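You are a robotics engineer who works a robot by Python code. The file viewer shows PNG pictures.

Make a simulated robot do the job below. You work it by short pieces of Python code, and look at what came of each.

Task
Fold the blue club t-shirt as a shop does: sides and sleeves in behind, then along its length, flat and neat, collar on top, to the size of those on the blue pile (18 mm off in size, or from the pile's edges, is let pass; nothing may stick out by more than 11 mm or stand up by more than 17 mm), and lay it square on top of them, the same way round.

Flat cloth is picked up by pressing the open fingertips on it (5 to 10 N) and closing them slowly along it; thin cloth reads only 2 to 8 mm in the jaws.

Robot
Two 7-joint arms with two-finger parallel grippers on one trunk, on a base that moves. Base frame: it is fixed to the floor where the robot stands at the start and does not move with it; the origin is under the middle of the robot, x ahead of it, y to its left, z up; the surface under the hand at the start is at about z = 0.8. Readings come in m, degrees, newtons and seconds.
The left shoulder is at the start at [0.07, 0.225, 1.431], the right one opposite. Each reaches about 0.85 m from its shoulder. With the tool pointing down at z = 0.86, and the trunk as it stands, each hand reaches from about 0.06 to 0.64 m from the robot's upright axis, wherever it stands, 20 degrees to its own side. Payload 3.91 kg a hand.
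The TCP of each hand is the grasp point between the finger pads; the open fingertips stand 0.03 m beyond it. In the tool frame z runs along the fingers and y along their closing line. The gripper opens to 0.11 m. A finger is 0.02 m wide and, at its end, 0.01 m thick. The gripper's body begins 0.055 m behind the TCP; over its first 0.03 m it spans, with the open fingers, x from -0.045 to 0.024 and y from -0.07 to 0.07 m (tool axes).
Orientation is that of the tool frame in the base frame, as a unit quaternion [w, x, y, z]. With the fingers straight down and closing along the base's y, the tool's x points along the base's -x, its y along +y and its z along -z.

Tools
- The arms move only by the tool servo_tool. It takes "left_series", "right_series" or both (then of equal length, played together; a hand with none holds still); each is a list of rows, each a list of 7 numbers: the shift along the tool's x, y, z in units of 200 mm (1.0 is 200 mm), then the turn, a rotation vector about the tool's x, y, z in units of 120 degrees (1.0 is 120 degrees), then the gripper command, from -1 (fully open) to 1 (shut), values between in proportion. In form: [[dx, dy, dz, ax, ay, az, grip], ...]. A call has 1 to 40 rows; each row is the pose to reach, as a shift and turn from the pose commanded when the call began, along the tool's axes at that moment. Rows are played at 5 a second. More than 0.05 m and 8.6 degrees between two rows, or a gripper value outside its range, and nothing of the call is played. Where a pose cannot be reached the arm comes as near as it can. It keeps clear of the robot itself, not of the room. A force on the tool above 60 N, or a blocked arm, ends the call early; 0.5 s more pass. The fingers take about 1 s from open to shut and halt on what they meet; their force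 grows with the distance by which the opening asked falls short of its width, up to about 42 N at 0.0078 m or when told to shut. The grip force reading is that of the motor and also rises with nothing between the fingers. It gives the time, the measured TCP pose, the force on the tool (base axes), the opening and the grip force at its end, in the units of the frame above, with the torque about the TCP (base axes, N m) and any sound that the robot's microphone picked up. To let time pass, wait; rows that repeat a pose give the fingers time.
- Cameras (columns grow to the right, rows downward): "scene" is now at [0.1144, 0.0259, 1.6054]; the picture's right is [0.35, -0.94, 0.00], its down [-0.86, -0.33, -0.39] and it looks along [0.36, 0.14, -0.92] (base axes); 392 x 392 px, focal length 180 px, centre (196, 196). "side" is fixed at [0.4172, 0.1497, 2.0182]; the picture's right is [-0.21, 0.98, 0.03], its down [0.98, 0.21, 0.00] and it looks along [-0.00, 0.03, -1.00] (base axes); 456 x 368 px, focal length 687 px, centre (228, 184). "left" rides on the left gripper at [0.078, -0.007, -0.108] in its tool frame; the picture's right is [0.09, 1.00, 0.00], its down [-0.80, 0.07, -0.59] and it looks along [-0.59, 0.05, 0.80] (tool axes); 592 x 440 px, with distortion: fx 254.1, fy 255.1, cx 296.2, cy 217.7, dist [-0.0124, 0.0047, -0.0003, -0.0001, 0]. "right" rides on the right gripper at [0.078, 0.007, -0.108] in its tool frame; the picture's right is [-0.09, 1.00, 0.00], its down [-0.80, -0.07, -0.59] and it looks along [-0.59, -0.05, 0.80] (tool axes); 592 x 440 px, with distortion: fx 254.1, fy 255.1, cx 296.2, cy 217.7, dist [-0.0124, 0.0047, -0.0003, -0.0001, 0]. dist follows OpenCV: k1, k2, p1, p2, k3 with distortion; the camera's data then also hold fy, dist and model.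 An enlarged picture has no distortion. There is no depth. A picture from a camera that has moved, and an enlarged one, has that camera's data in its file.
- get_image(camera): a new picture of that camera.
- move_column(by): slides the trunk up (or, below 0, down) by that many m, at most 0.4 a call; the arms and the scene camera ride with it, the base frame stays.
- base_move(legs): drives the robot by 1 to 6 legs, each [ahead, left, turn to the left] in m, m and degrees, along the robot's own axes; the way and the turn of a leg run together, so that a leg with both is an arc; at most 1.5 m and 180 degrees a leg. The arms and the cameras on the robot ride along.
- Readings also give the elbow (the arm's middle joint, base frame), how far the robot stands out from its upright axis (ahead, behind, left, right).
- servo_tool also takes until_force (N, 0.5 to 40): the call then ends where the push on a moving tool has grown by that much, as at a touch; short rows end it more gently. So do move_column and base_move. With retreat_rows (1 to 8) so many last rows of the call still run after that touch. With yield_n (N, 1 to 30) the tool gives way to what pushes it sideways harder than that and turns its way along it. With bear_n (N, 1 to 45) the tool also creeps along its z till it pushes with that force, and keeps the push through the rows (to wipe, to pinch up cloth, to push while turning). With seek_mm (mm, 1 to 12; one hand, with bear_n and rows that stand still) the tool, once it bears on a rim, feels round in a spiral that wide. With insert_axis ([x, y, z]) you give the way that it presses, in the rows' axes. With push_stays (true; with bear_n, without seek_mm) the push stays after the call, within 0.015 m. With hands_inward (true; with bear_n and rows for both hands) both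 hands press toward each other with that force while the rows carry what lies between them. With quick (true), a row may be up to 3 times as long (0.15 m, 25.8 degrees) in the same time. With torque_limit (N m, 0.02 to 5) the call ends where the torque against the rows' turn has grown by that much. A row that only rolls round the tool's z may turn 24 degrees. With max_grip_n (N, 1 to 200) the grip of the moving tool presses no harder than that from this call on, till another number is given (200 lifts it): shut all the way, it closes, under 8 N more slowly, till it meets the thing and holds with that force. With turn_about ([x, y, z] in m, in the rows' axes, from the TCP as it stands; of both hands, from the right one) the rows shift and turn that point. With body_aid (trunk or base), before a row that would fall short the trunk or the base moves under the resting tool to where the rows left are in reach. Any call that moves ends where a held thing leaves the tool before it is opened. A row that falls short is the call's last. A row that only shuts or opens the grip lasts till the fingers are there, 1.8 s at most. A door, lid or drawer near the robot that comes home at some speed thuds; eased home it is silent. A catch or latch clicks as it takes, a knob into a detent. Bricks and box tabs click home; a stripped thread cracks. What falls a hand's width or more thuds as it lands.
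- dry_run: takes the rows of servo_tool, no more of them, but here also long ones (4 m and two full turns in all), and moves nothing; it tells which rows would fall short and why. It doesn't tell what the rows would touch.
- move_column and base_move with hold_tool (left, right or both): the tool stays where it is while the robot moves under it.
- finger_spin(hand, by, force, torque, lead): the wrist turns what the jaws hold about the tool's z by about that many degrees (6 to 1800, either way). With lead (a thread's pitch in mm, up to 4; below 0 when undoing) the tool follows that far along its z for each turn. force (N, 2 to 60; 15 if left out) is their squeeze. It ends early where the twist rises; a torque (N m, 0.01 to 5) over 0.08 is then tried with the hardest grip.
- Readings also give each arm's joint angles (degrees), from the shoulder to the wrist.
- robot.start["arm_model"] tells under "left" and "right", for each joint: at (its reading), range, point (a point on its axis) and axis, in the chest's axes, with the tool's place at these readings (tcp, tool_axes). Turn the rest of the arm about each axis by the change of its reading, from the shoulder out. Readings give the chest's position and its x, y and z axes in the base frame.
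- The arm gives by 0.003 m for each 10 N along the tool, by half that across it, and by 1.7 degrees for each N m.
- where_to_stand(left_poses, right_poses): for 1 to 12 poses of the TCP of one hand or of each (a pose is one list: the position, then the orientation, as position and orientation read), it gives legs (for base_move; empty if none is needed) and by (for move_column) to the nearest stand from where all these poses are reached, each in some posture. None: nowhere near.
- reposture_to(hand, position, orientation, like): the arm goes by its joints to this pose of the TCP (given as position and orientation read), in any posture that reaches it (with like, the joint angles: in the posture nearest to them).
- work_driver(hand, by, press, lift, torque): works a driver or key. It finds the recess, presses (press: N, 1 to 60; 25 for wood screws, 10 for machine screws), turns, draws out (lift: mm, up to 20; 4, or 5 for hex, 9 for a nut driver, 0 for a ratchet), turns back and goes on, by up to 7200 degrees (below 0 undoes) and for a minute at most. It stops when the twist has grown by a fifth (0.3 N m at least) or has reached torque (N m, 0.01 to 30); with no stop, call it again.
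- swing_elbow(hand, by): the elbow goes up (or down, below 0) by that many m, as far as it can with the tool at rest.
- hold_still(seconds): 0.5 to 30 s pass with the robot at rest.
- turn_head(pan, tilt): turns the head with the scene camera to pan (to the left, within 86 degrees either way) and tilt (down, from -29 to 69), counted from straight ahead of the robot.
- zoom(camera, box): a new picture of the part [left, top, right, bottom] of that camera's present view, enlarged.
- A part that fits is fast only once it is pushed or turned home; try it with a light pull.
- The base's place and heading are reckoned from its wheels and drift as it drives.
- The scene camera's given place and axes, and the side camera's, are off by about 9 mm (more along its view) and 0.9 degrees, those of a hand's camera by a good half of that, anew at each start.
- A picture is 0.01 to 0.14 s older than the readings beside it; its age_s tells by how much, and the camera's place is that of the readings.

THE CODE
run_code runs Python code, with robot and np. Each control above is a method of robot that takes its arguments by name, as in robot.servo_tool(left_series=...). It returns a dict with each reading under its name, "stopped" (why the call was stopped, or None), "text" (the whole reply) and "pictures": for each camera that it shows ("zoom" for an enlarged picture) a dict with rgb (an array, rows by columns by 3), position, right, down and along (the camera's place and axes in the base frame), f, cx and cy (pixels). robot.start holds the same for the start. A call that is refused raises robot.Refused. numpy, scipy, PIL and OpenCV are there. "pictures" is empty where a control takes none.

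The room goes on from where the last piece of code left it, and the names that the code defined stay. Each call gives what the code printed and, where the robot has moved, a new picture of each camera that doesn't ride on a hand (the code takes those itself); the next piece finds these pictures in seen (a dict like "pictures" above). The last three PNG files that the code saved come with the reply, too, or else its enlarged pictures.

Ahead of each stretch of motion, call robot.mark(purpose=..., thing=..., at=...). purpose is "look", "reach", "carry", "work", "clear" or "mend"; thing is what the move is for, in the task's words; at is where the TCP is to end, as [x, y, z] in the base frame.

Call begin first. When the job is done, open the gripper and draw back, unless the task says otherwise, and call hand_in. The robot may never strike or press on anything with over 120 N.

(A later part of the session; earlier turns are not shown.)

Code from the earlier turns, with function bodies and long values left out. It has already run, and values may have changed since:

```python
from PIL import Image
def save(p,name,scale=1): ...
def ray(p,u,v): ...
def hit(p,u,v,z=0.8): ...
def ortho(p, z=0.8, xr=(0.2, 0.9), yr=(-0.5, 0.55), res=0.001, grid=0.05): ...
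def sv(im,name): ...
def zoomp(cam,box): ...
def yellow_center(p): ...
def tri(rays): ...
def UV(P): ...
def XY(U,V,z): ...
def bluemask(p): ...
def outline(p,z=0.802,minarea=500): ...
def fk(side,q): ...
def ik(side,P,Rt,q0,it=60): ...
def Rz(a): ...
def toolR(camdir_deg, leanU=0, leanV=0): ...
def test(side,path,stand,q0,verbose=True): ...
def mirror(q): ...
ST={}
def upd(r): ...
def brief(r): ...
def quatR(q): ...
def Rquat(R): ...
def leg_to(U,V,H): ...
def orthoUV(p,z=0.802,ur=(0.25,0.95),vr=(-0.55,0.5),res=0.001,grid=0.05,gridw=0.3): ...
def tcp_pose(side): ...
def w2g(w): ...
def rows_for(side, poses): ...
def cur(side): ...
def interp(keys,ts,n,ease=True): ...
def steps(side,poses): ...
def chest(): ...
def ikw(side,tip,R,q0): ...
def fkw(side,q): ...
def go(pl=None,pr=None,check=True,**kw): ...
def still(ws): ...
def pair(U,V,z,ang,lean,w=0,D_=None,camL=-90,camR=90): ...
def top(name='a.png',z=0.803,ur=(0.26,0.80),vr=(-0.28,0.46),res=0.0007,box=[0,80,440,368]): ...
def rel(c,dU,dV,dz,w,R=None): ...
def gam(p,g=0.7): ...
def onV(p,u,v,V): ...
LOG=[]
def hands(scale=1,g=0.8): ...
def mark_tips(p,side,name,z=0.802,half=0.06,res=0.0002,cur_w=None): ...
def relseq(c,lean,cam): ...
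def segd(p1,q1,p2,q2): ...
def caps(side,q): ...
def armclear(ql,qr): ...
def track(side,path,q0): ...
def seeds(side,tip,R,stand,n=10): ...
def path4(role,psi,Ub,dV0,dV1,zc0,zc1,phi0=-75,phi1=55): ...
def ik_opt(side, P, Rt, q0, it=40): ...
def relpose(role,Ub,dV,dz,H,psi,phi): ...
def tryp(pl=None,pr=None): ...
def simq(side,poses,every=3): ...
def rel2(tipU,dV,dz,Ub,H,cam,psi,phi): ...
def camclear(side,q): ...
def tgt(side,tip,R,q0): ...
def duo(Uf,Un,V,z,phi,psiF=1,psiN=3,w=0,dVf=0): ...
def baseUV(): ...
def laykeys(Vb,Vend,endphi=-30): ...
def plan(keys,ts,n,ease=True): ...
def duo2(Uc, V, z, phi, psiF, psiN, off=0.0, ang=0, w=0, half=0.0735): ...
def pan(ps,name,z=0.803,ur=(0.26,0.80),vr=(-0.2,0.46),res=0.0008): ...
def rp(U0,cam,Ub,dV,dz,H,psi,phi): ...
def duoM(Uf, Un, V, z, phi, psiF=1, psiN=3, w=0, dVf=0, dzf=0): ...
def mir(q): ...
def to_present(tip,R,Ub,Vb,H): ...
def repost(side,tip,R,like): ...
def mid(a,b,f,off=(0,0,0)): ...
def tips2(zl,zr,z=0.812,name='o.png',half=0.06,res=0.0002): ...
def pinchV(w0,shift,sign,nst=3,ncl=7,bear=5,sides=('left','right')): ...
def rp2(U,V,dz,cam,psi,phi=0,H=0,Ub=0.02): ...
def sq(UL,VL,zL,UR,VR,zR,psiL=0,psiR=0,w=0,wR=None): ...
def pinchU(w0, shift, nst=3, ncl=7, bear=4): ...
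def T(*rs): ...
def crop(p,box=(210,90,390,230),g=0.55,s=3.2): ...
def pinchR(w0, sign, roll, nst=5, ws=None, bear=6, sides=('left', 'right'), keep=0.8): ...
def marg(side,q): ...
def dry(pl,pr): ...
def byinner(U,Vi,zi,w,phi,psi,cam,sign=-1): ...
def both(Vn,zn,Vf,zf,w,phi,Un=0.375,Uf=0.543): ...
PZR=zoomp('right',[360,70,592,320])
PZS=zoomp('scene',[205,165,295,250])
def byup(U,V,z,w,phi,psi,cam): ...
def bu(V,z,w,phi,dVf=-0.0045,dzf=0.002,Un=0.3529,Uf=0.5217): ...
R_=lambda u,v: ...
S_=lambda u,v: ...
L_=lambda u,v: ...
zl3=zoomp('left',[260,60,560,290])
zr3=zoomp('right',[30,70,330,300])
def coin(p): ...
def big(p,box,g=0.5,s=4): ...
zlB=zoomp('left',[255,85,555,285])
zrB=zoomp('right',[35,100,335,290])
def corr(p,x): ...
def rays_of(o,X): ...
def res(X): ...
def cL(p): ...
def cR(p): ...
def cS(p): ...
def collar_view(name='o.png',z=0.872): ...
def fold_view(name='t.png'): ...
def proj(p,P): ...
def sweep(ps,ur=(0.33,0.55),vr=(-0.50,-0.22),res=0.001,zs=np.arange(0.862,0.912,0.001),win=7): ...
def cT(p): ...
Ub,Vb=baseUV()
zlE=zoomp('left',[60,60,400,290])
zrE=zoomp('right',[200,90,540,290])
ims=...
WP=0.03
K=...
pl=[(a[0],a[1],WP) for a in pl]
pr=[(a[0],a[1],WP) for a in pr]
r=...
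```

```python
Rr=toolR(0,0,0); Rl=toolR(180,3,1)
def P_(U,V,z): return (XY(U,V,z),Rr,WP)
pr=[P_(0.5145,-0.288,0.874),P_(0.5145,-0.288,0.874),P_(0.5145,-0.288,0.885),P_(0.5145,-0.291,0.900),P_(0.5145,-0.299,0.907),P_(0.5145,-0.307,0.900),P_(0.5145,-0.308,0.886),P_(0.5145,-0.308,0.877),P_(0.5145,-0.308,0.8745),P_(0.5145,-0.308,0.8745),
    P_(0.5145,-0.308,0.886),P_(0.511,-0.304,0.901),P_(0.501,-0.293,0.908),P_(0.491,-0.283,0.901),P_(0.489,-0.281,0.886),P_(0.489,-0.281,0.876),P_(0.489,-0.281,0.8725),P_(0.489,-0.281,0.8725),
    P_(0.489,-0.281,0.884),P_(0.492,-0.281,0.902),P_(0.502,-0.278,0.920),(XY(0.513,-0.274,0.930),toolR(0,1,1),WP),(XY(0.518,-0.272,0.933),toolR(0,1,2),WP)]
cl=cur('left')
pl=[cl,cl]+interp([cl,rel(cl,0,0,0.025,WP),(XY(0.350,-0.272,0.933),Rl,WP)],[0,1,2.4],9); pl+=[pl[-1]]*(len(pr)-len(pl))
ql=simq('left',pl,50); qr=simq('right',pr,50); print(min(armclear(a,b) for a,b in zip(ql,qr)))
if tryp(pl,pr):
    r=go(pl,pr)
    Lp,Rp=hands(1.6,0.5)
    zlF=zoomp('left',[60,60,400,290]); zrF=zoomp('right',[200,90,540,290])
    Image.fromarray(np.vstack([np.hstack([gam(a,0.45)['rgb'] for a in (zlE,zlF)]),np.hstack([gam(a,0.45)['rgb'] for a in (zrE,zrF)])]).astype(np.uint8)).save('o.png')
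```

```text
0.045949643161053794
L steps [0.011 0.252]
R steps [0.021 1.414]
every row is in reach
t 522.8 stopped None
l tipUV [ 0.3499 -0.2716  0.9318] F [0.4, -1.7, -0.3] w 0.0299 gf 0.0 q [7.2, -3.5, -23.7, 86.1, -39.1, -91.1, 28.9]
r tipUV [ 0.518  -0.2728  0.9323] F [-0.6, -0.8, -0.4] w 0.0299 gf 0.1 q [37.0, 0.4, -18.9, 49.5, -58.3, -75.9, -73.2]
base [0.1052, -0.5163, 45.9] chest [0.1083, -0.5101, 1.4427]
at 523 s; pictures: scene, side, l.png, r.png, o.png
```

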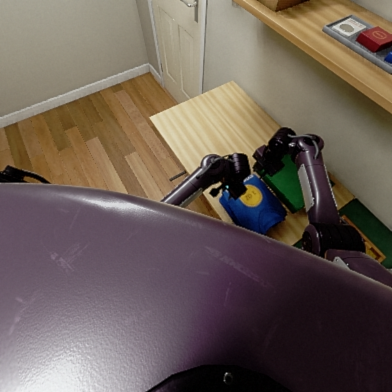

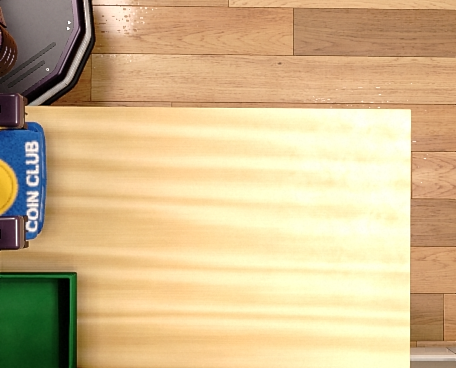

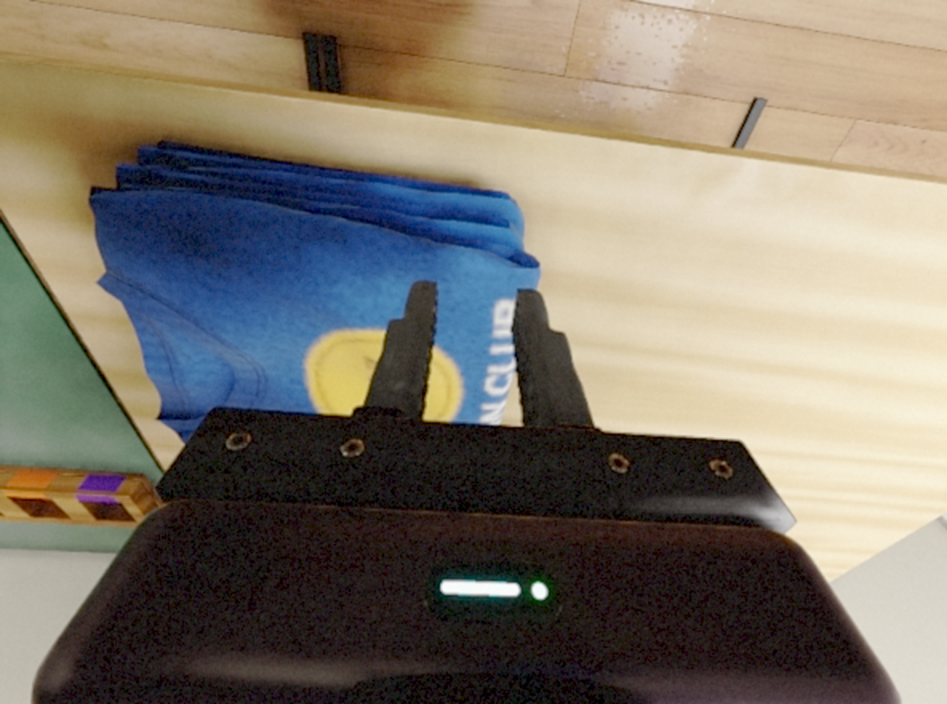

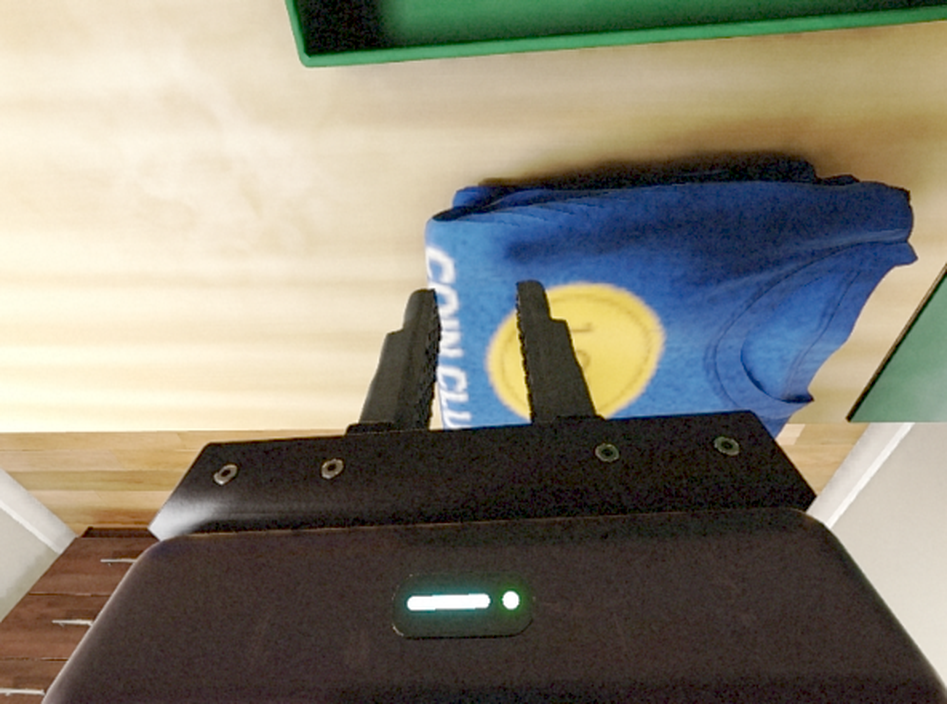

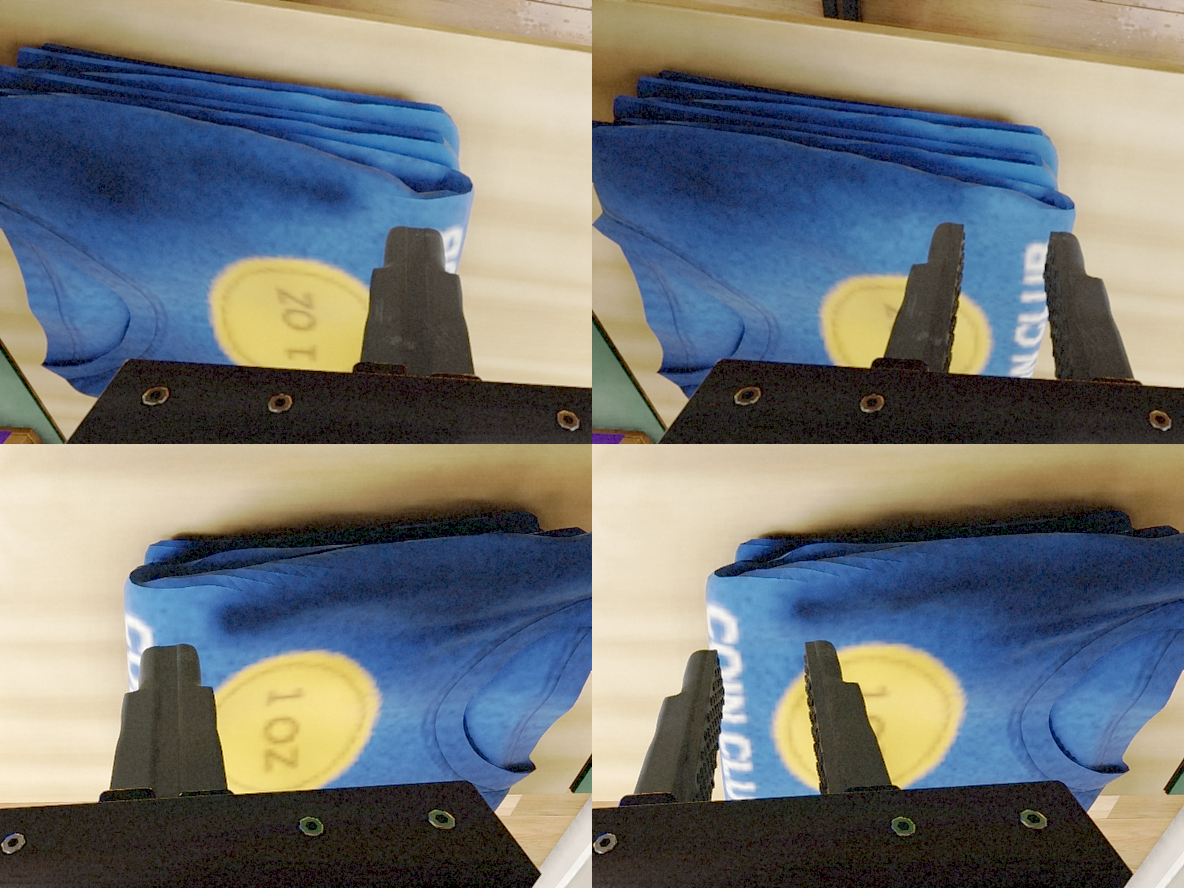

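```python
ZT2=fold_view('t1.png')
K=[duoM(0.520,0.352,-0.255,0.965,10,2,4,w=0.05),duoM(0.524,0.356,-0.185,1.03,27,4,7,w=0.08)]
pl,pr=plan(K,[0,1,2.6],14)
robot.mark(purpose='clear',thing='folded blue club t-shirt on the blue pile',at=[float(v) for v in pr[-1][0]-0.03*pr[-1][1][:,2]])
if tryp(pl,pr):
    r=go(pl,pr)
    zlG=zoomp('left',[0,30,260,290]); zrG=zoomp('right',[340,70,592,320]); zsG=zoomp('scene',[205,160,295,245])
    save(gam(zsG,0.6),'s.png',2.3)
    def table(ps,ur,vr,du=12,dv=15,th=0.45,win=6):
        U_,V2,Z_,S2=sweep(ps,ur=ur,vr=vr,zs=np.arange(0.868,0.912,0.001),win=win)
        print('   V ',' '.join('%5.2f'%v for v in V2[0,10::dv]))
        for i in range(8,U_.shape[0],du): print('%.3f'%U_[i,0],' '.join(('%5.0f'%(1000*(z-0.8)) if s>th else '    .') for z,s in zip(Z_[i,10::dv],S2[i,10::dv])))
    print('right cam, two poses'); table([cR(zrF),cR(zrG)],(0.44,0.545),(-0.45,-0.235),du=9)
    print('left cam, two poses'); table([cL(zlF),cL(zlG)],(0.335,0.45),(-0.45,-0.235),du=10)
```

```text
L steps [0.013 2.228]
R steps [0.013 2.21 ]
every row is in reach
t 526.3 stopped None
l tipUV [ 0.3554 -0.1845  1.0299] F [-2.0, 0.8, 0.8] w 0.0809 gf 0.1 q [17.8, 10.9, -39.2, 99.3, -37.1, -103.0, 37.9]
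r tipUV [ 0.5241 -0.1851  1.0308] F [1.3, -0.9, -0.5] w 0.0809 gf 0.1 q [33.8, 0.3, -14.5, 66.6, -58.6, -62.8, -70.9]
base [0.1052, -0.5163, 45.9] chest [0.1082, -0.5096, 1.4427]
right cam, two poses
   V  -0.24 -0.26 -0.28 -0.29 -0.31 -0.32 -0.34 -0.35 -0.37 -0.38 -0.40 -0.41 -0.43 -0.44
0.537     .    78    78    79    80    78    70    68    69    70    71     .     .     .
0.528     .    72    75     .     .     .     .     .     .     .     .     .     .     .
0.519    73     .     .     .     .     .     .     .     .     .     .     .     .     .
0.510    68    75     .     .     .     .     .     .     .     .     .     .     .     .
0.501    68    74     .     .     .    80    79     .     .     .     .     .     .     .
0.492    71    73     .     .     .    75    75    77     .     .     .     .     .     .
0.483     .    71   104     .     .     .    72    73    78     .     .     .     .     .
0.474     .     .    75     .     .     .     .    72    73     .     .     .     .     .
0.465     .     .    77     .     .     .     .   108    68     .     .     .     .     .
0.456     .    76    72     .     .     .     .   103    68     .     .     .     .     .
0.447     .    77    68     .     .     .     .    99    87    76     .     .     .     .
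left cam, two poses
   V  -0.24 -0.26 -0.28 -0.29 -0.31 -0.32 -0.34 -0.35 -0.37 -0.38 -0.40 -0.41 -0.43 -0.44
0.442    76    80    78     .     .     .     .     .    68    68    68     .     .     .
0.432    75    79    88     .     .     .     .    68    68    68    68     .     .     .
0.422    73    75    99     .     .     .    70    69    69    68    68     .     .     .
0.412     .    75   109     .     .     .    74    73    70    68    68     .     .     .
0.402     .    76     .     .     .     .    74    70    69    68     .     .     .     .
0.392     .    77     .     .     .    68    70    69    69    68     .     .     .     .
0.382     .     .     .     .     .    68    68    68    68     .     .     .     .     .
0.372     .     .     .     .     .    70    70    68    68     .     .     .     .     .
0.362    68     .     .     .     .     .     .    71     .     .     .     .     .     .
0.352     .     .     .     .     .     .     .     .     .     .     .     .     .     .
0.342     .     .     .     .     .     .     .     .     .     .     .     .     .     .
at 526 s; pictures: scene, side, t1.png, s.png
```

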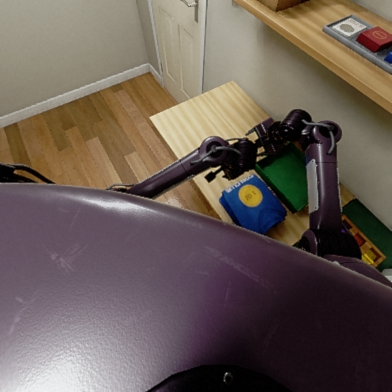

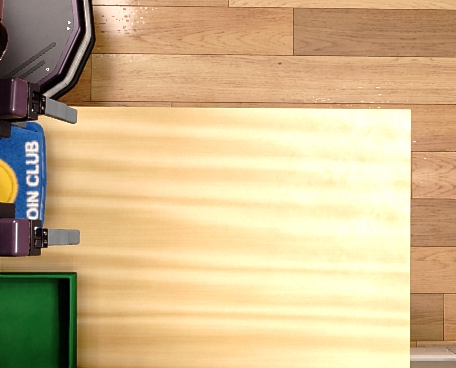

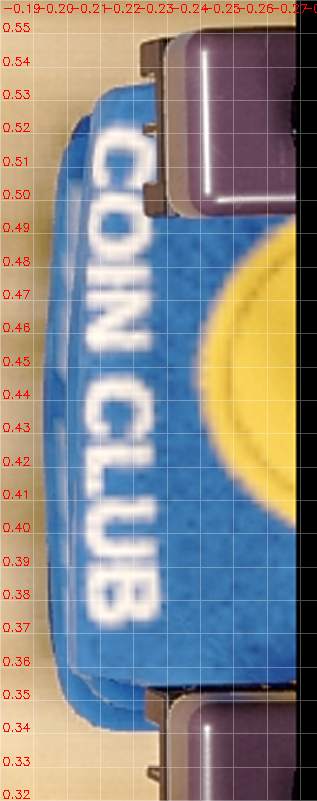

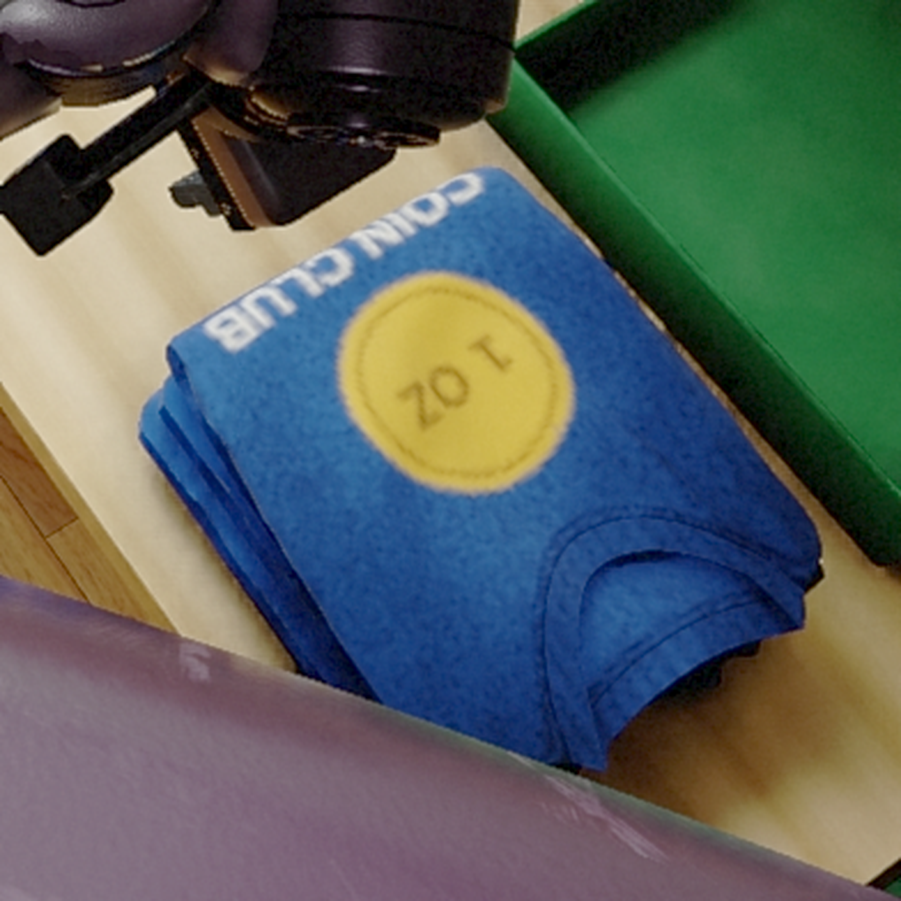

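```python
print('L+R (now)'); table([cL(zlG),cR(zrG)],(0.34,0.545),(-0.42,-0.235),du=13,th=0.3,win=7)
print('R(low)+scene'); table([cR(zrF),cS(zsG)],(0.44,0.545),(-0.45,-0.235),du=9,th=0.3,win=7)
print('R(low)+L(now)'); table([cR(zrF),cL(zlG)],(0.46,0.545),(-0.45,-0.235),du=9,th=0.3,win=7)
a=np.asarray(orthoUV(cS(gam(PZS,0.55)),z=0.860,ur=(0.31,0.57),vr=(-0.52,-0.21),res=0.0005,grid=0.02)); b=np.asarray(orthoUV(cS(gam(zsG,0.55)),z=0.882,ur=(0.31,0.57),vr=(-0.52,-0.21),res=0.0005,grid=0.02))
Image.fromarray(np.hstack([a,b]).astype(np.uint8)).save('o.png')
Image.fromarray(np.hstack([gam(zlG,0.5)['rgb'],gam(zrG,0.5)['rgb']]).astype(np.uint8)).save('a.png')
```

```text
L+R (now)
   V  -0.24 -0.26 -0.28 -0.29 -0.31 -0.32 -0.34 -0.35 -0.37 -0.38 -0.40 -0.41
0.537     .     .     .     .    81     .     .    86    85    84    83    83
0.524     .     .     .     .     .     .     .     .   105   103     .   100
0.511     .     .     .     .     .    89     .     .     .    76    75    74
0.498     .     .   112    88    87    88    89    90    90    90    89    88
0.485     .     .   112    88    87    88    90    92    91     .     .     .
0.472     .     .    89    88    87    88     .    93    93     .     .     .
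0.459    68    88    87    90    99    86     .    94    95     .     .     .
0.446    88    89    93    90     .    86     .     .    75    71     .     .
0.433     .    88    92    92   104   105     .    82    79     .     .     .
0.420     .     .    91    92    92    91     .    85    82     .     .     .
0.407     .     .   108    92    92    92    90    87     .     .    75     .
0.394     .     .     .     .     .     .     .     .     .     .    94     .
0.381     .     .     .     .     .     .     .     .     .     .     .     .
0.368     .     .     .     .     .     .     .     .   102   101     .     .
0.355     .     .     .     .     .     .     .     .    94    93    92     .
0.342     .     .     .     .    70     .     .    79    85    84    83     .
R(low)+scene
   V  -0.24 -0.26 -0.28 -0.29 -0.31 -0.32 -0.34 -0.35 -0.37 -0.38 -0.40 -0.41 -0.43 -0.44
0.537     .    93    90    89    88    84   107   104    80    80    80    82    85    70
0.528     .     .    90   111   110   108   106   104   103     .   103   105   102   101
0.519    83    87     .     .     .   109     .     .     .    83     .   105   102   101
0.510    83    85     .     .     .     .    82    83    82    82    80    80     .     .
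0.501    83    84     .     .     .    82    82    82    82    81    80    79     .    74
0.492     .    83    84     .     .    81    82    83    82    81    80    77    74    73
0.483     .    84    84     .     .    82    83    84    84    82    80    76    74    72
0.474    93    84    85     .     .    82     .    85    84    82     .    76    74    72
0.465    93    84    85     .     .     .     .    83    79    79     .    75    74    73
0.456    93    83    85    85     .     .     .    76    77    78     .    74    73    73
0.447    83    83    83    85     .     .     .     .    76    77    75    74    71    72
R(low)+L(now)
   V  -0.24 -0.26 -0.28 -0.29 -0.31 -0.32 -0.34 -0.35 -0.37 -0.38 -0.40 -0.41 -0.43 -0.44
0.537     .     .     .     .     .    78     .    86   103    83    83    84    86     .
0.528     .     .     .     .     .     .   103   100    99   105    98    99    98     .
0.519     .     .     .    99     .     .     .    70   105    89     .    99    98    90
0.510   104     .     .     .    74    87    75    88    89    89    87    86    85     .
0.501     .     .     .     .     .    87    87    88    88    89    87    86     .     .
0.492     .     .   112     .     .    87    88    89    89     .    87     .    80     .
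0.483     .     .   112     .     .    87    88    90    90     .     .    81     .     .
0.474     .     .    90     .     .     .     .    90    90     .     .    81     .     .
0.465    87    87    91     .     .     .     .    90    90     .     .    98    86     .
at 526 s; pictures: o.png, a.png
```

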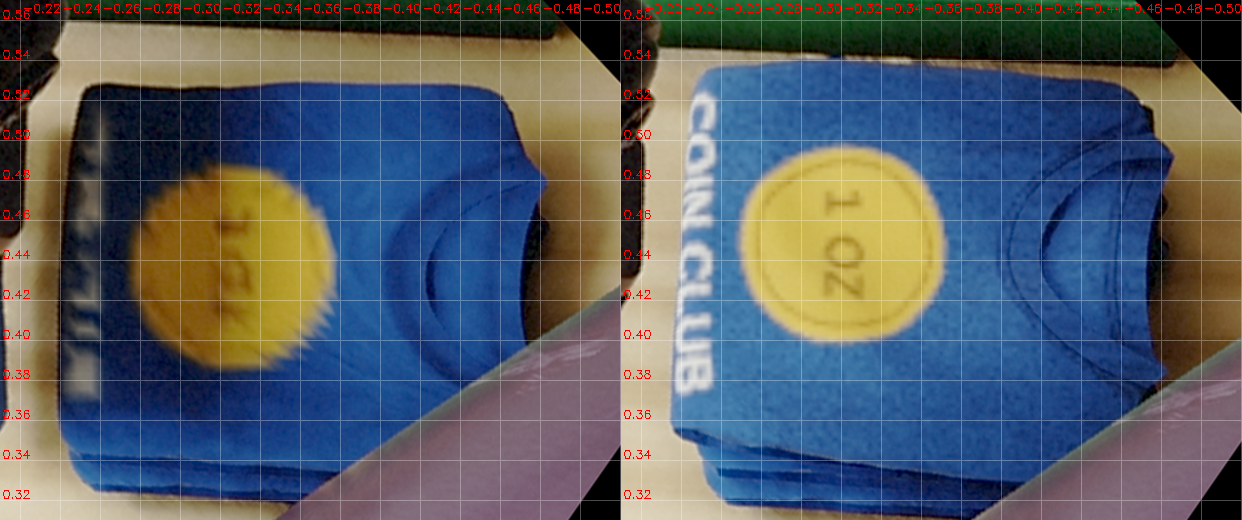

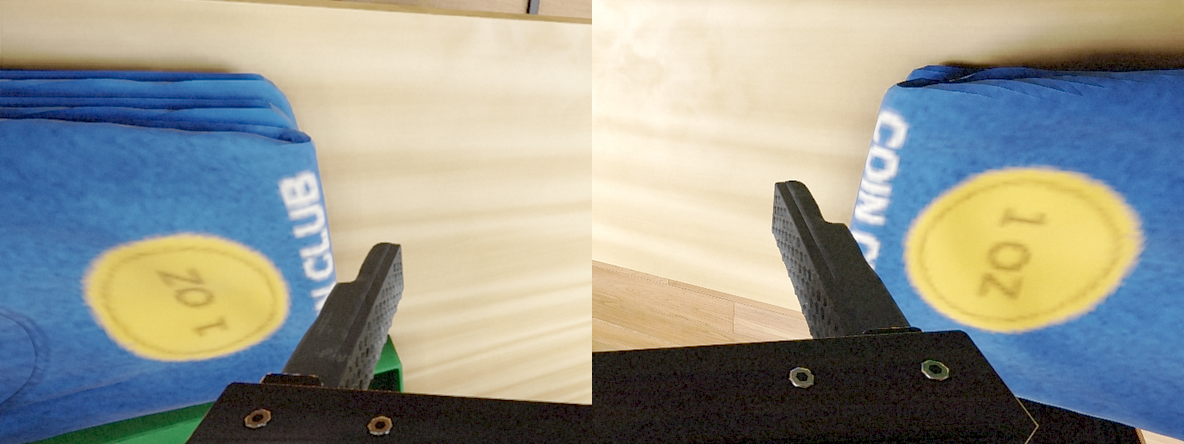

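```python
zrH=zoomp('right',[400,70,592,190])
def strip(p,z,g=0.42): return np.asarray(orthoUV(gam(p,g),z=z,ur=(0.50,0.57),vr=(-0.48,-0.22),res=0.00025,grid=0.01))
bare=[i for i,l in enumerate(LOG) if 455<l[2]['time_s']<460]; print(bare,[LOG[i][2]['time_s'] for i in bare])
ims=[strip(cR(PZR),0.852),strip(cR(LOG[bare[-1]][1]),0.852),strip(cR(zrH),0.876),strip(cR(zrF),0.876)]
Image.fromarray(np.vstack(ims).astype(np.uint8)).save('o.png')
print([np.round(UV(np.array(p['position'])),3) for p in (PZR,LOG[bare[-1]][1],zrH,zrF)])
save(gam(zrH,0.42),'r.png',1.8)
```

```text
[63] [457.6]
[array([ 0.593, -0.264,  1.172]), array([ 0.581, -0.359,  1.172]), array([ 0.591, -0.257,  1.156]), array([ 0.593, -0.285,  1.072])]
at 526 s; pictures: o.png, r.png
```

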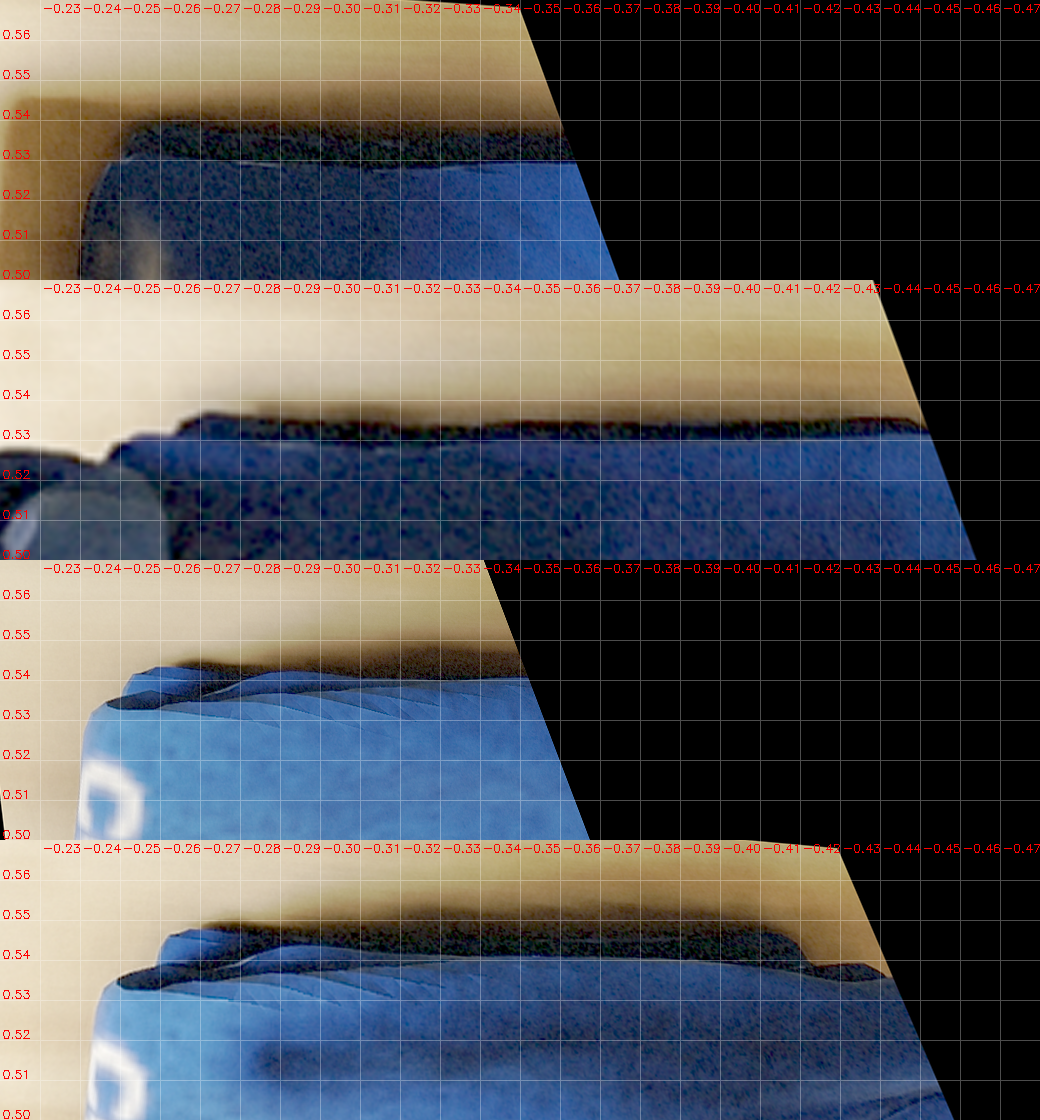

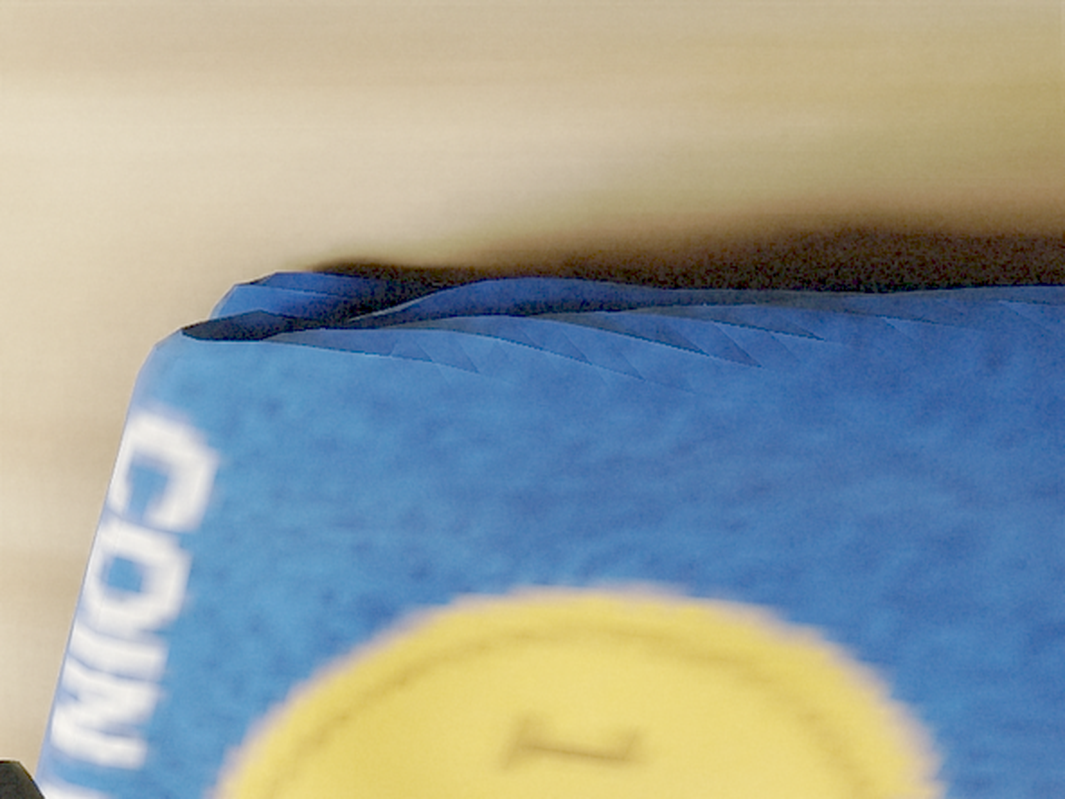

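```python
ZL0=zoomp('left',[0,30,260,290]); ZS0=zoomp('scene',[205,160,295,245]); ZT3=zoomp('side',[0,100,110,260])
Rr=toolR(0,0,1); WS=0.065
pr=interp([cur('right'),(XY(0.548,-0.275,0.96),toolR(0,2,12),WS),(XY(0.557,-0.331,0.895),Rr,WS),(XY(0.557,-0.333,0.861),Rr,WS)],[0,1.6,3.2,4.1],17)
pr+=[(XY(0.557-0.0145*f,-0.333,0.861),Rr,WS) for f in (0.15,0.33,0.5,0.66,0.8,0.92,1,1)]
ok=tryp(None,pr); qr=simq('right',pr,5); print(min(armclear(ST['left_joint angles'],q) for q in qr)); print([np.round(UV(p_),2).tolist() for p_ in fkw('right',qr[16])[2]])
if ok:
    robot.mark(purpose='work',thing='folded blue club t-shirt: square it up on the blue pile',at=[float(v) for v in XY(0.5425,-0.333,0.891)])
    r=go(None,pr)
    ZL1=zoomp('left',[0,30,260,290]); zr=zoomp('right',[130,90,470,290])
    Image.fromarray(np.hstack([np.asarray(orthoUV(cL(gam(p,0.5)),z=0.882,ur=(0.31,0.55),vr=(-0.42,-0.22),res=0.0004,grid=0.02)) for p in (ZL0,ZL1)]).astype(np.uint8)).save('o.png')
    save(gam(zr,0.42),'r.png',1.8)
```

```text
R steps [0.02  2.581]
every row is in reach
r 5 [ 35.   4. -14.  60. -62. -67. -72.] 0.0
r 10 [ 36.   7. -17.  51. -60. -68. -76.] 0.0
r 15 [ 39.   7. -24.  38. -50. -63. -84.] 0.0
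r 20 [ 38.   6. -25.  37. -48. -62. -85.] 0.0
r 25 [ 37.   7. -25.  40. -49. -63. -83.] 0.0
0.07973827839205959
[[0.14, -0.62, 1.44], [0.18, -0.67, 1.44], [0.23, -0.65, 1.37], [0.36, -0.58, 1.22], [0.56, -0.4, 1.12], [0.56, -0.34, 1.08], [0.56, -0.34, 1.03]]
t 531.4 stopped None
l tipUV [ 0.3559 -0.185   1.0299] F [-2.2, -0.3, 0.8] w 0.0809 gf 0.2 q [17.8, 10.9, -39.2, 99.3, -37.1, -103.0, 37.9]
r tipUV [ 0.5437 -0.3338  0.8613] F [2.1, 0.0, 1.2] w 0.0639 gf 0.0 q [36.1, 7.2, -24.4, 41.3, -50.5, -63.1, -82.2]
base [0.1053, -0.5163, 45.9] chest [0.1088, -0.5099, 1.443]
at 532 s; pictures: scene, side, o.png, r.png
```

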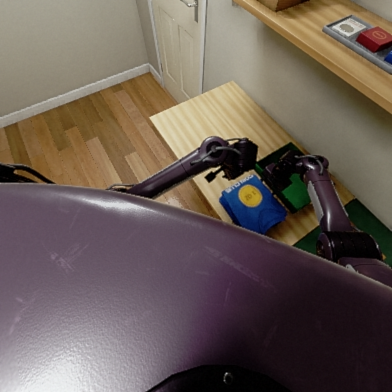

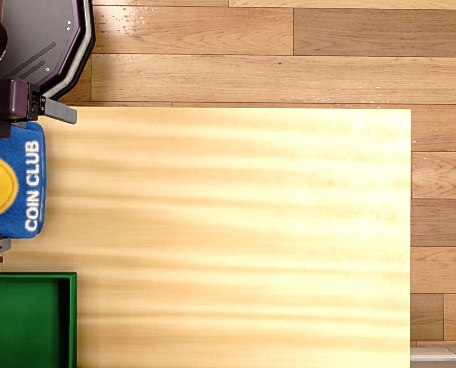

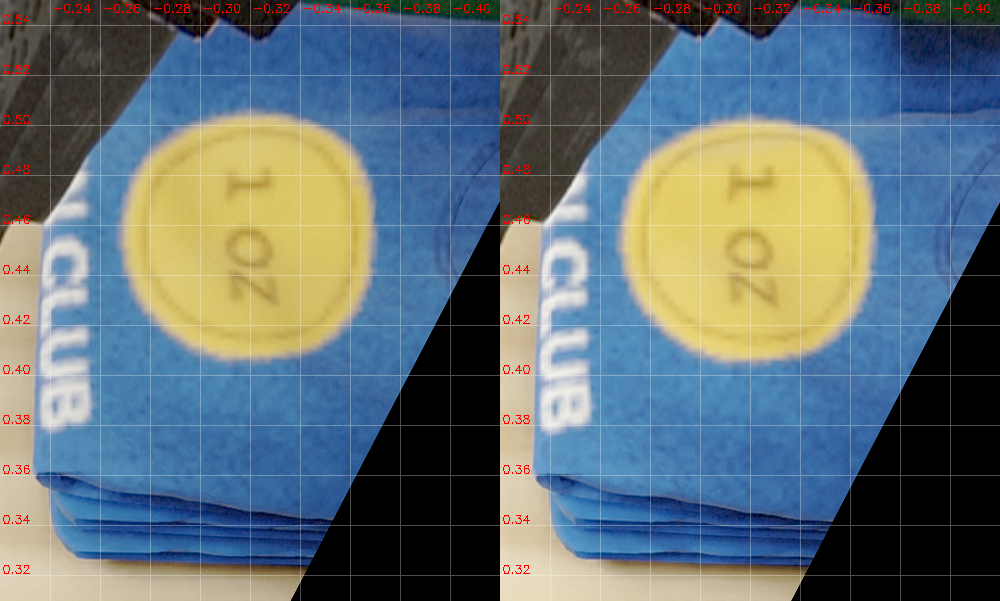

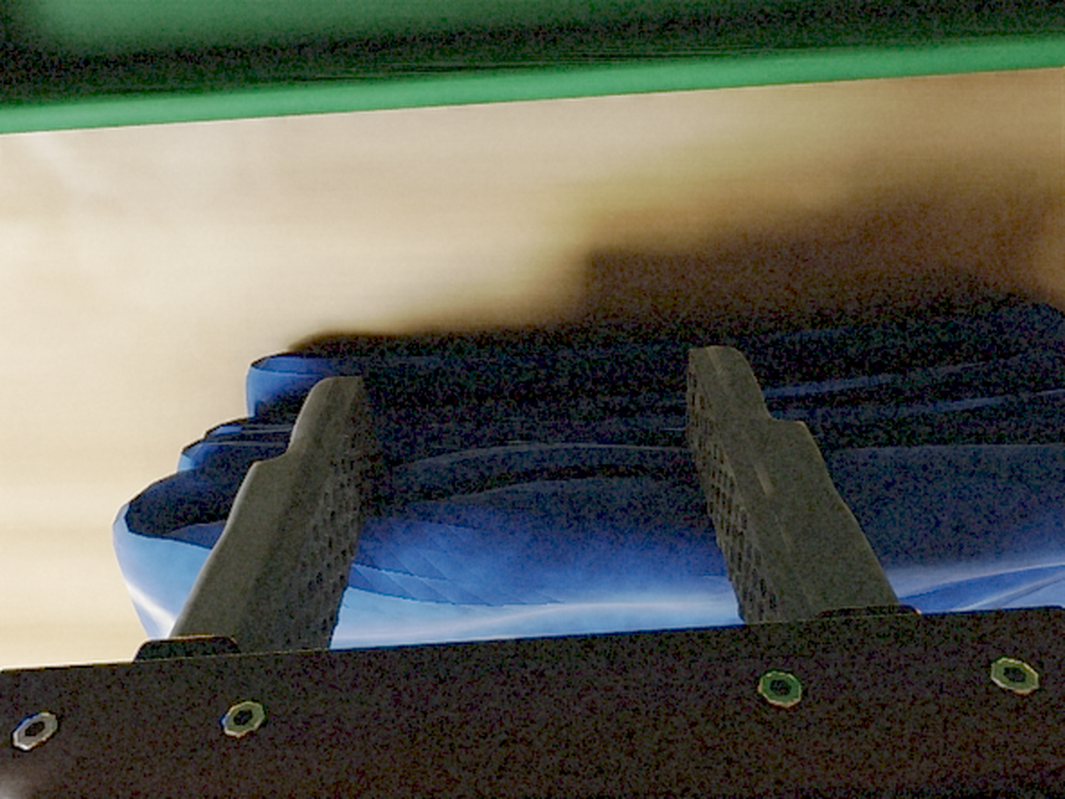

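```python
pr=interp([cur('right'),(XY(0.553,-0.333,0.863),Rr,WS),(XY(0.555,-0.331,0.895),Rr,WS),(XY(0.540,-0.305,0.927),toolR(0,1,2),0.045),(XY(0.518,-0.272,0.933),toolR(0,1,2),WP)],[0,0.8,1.7,2.8,3.8],14)
robot.mark(purpose='clear',thing='folded blue club t-shirt on the blue pile',at=[float(v) for v in XY(0.518,-0.272,0.963)])
r=go(None,pr)
zrI=zoomp('right',[200,90,540,290]); ZL2=zoomp('left',[0,30,260,290]); ZS2=zoomp('scene',[205,160,295,245])
Image.fromarray(np.vstack([strip(cR(zrF),0.876),strip(cR(zrI),0.876)]).astype(np.uint8)).save('o.png')
Image.fromarray(np.hstack([gam(a,0.45)['rgb'] for a in (zrF,zrI)]).astype(np.uint8)).save('a.png')
Image.fromarray(np.hstack([np.asarray(orthoUV(cL(gam(p,0.5)),z=0.882,ur=(0.42,0.58),vr=(-0.46,-0.22),res=0.0004,grid=0.02)) for p in (ZL0,ZL2)]).astype(np.uint8)).save('b.png')
print('R(low)+L'); table([cR(zrI),cL(ZL2)],(0.46,0.545),(-0.45,-0.235),du=9,th=0.3,win=7)
print('R(low)+scene'); table([cR(zrI),cS(ZS2)],(0.46,0.545),(-0.45,-0.235),du=9,th=0.3,win=7)
```

```text
t 535.6 stopped None
l tipUV [ 0.3554 -0.1846  1.0299] F [-1.5, 0.2, 0.3] w 0.0809 gf 0.0 q [17.8, 10.8, -39.1, 99.4, -37.1, -103.0, 37.9]
r tipUV [ 0.5164 -0.2714  0.9328] F [-0.6, 0.3, 1.0] w 0.0289 gf 0.1 q [37.1, 0.2, -19.0, 49.5, -58.5, -76.2, -72.6]
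base [0.1052, -0.5163, 45.9] chest [0.1083, -0.5095, 1.4426]
R(low)+L
   V  -0.24 -0.26 -0.28 -0.29 -0.31 -0.32 -0.34 -0.35 -0.37 -0.38 -0.40 -0.41 -0.43 -0.44
0.537     .     .     .     .    83     .     .     .   105    85    85    85    74     .
0.528     .     .     .     .     .     .     .    96     .   106     .     .     .     .
0.519     .     .     .   101     .     .     .    96     .    90     .     .     .     .
0.510     .     .     .     .    75    76    75    71    89    90    88     .    98     .
0.501     .     .     .     .     .    88    88    89    89    89    88    86     .     .
0.492     .     .     .     .     .    88    88    89    89    89    88     .    82     .
0.483     .     .     .     .     .    88    89    90    90    89     .    83     .     .
0.474     .     .    93     .     .    88     .    90    90    88     .    83     .     .
0.465    88    89    94     .     .     .     .    90    90    87    82    82    93     .
R(low)+scene
   V  -0.24 -0.26 -0.28 -0.29 -0.31 -0.32 -0.34 -0.35 -0.37 -0.38 -0.40 -0.41 -0.43 -0.44
0.537     .    95     .    68    89    86    84    84    84    83    83    84    86    71
0.528     .     .     .     .   112   111   109   107   105     .   106    84   104   103
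0.519    84    89     .    92   112   111   109    89     .    85   108   106   103   102
0.510    85    87     .    91    68    68    84     .     .    84     .     .     .     .
0.501    85    86     .     .    68    83    83    83    82    83    82    80     .    75
0.492     .    85    85     .    82    83    83    84     .    69    82    79    76    74
0.483     .    85    86     .     .    83    84    85    85    83    81    77    76    74
0.474    94    86    87     .     .     .    84    86    85    83    80    77    76    73
0.465    85    86    87     .     .    83     .    86    84    82    80    77    76    72
at 536 s; pictures: scene, side, o.png, a.png, b.png
```

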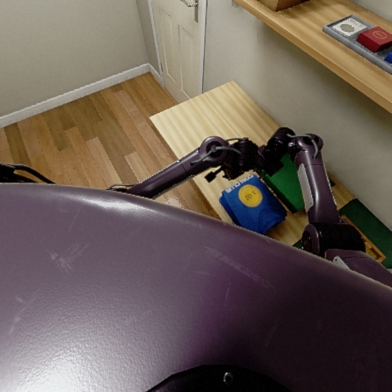

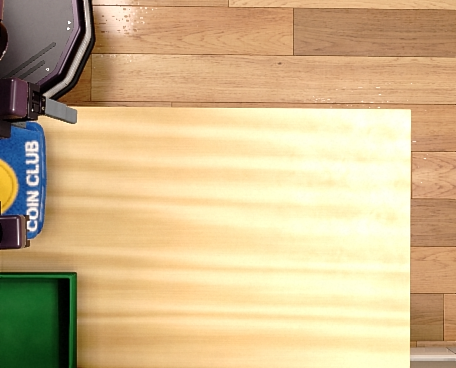

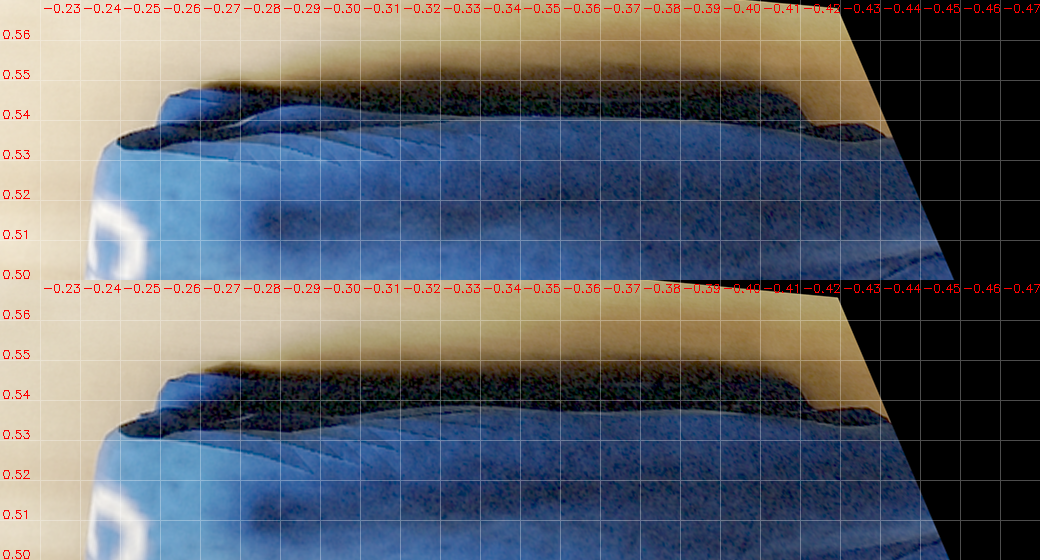

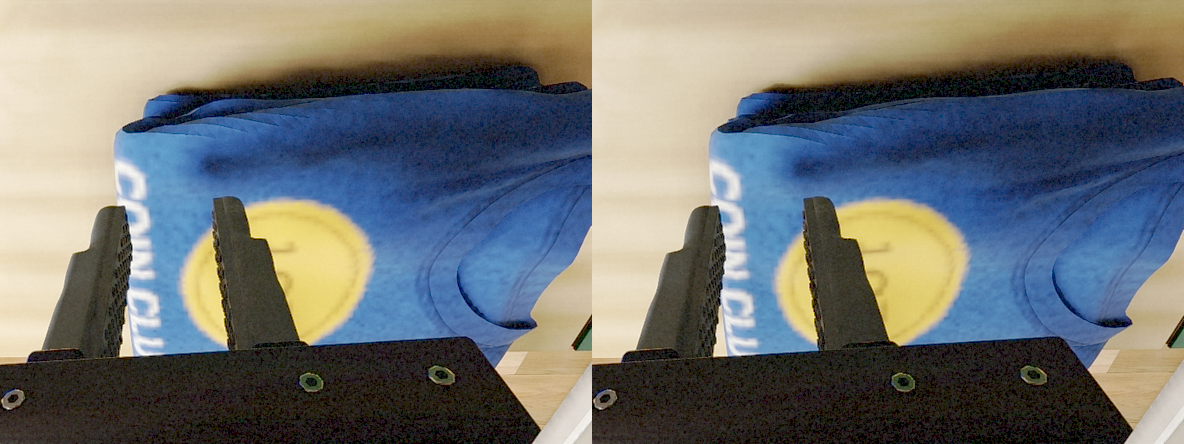

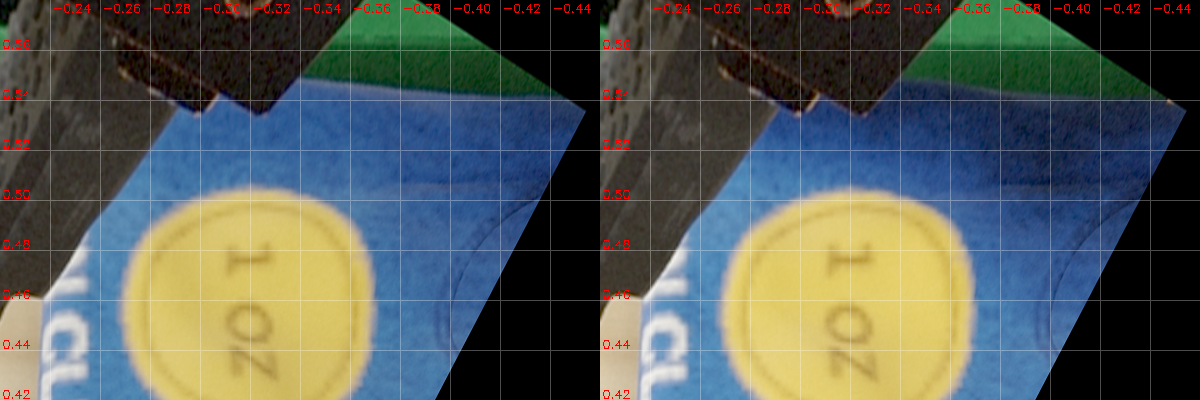

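```python
K=[duoM(0.520,0.352,-0.255,0.965,10,2,4,w=0.05),duoM(0.524,0.356,-0.185,1.03,27,4,7,w=0.08)]
pr=interp([cur('right')]+[k[1] for k in K],[0,1,2.6],14)
robot.mark(purpose='clear',thing='folded blue club t-shirt on the blue pile',at=[float(v) for v in pr[-1][0]-0.03*pr[-1][1][:,2]])
r=go(None,pr)
zlG=zoomp('left',[0,30,260,290]); zrG=zoomp('right',[340,70,592,320]); zsG=zoomp('scene',[205,160,295,245])
save(gam(zsG,0.6),'s.png',2.3)
a=np.asarray(orthoUV(cS(gam(PZS,0.55)),z=0.861,ur=(0.31,0.57),vr=(-0.52,-0.21),res=0.0005,grid=0.02)); b=np.asarray(orthoUV(cS(gam(zsG,0.55)),z=0.884,ur=(0.31,0.57),vr=(-0.52,-0.21),res=0.0005,grid=0.02))
Image.fromarray(np.hstack([a,b]).astype(np.uint8)).save('o.png')
s0=robot.start['pictures']['side']['rgb']; s1=robot.get_image(camera='side')['pictures']['side']['rgb']
Image.fromarray(np.hstack([s0,s1]).astype(np.uint8)).resize((1368,552)).save('a.png')
print('L+R'); table([cL(zlG),cR(zrG)],(0.385,0.515),(-0.42,-0.235),du=13,th=0.35,win=7)
```

```text
t 539.1 stopped None
l tipUV [ 0.3554 -0.1847  1.03  ] F [-1.5, 0.2, 0.3] w 0.0809 gf 0.1 q [17.8, 10.8, -39.1, 99.4, -37.1, -103.0, 37.9]
r tipUV [ 0.5241 -0.1849  1.03  ] F [0.4, -1.0, -0.1] w 0.0809 gf 0.0 q [33.9, 0.5, -14.8, 66.4, -58.7, -62.4, -70.9]
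base [0.1052, -0.5163, 45.9] chest [0.1082, -0.5097, 1.4426]
L+R
   V  -0.24 -0.26 -0.28 -0.29 -0.31 -0.32 -0.34 -0.35 -0.37 -0.38 -0.40 -0.41
0.507     .     .     .     .     .    89     .     .     .    76     .    88
0.494     .     .   112    88    87    88    89    90     .    90     .     .
0.481     .     .    90    88    88    89     .    92     .     .     .     .
0.468     .    88    89     .     .    88     .    93    94     .     .     .
0.455     .    88    87     .     .    85     .     .    96     .     .     .
0.442     .    89    92     .     .    96     .     .    76    71     .     .
0.429     .     .    91    92     .    90     .    83    80     .     .     .
0.416     .     .   108    92    92    91     .    85     .     .     .     .
0.403     .     .   107    91    92    92    90    87     .     .     .     .
0.390     .     .     .     .    74    75     .     .     .     .    94     .
at 539 s; pictures: scene, side, s.png, o.png, a.png
```

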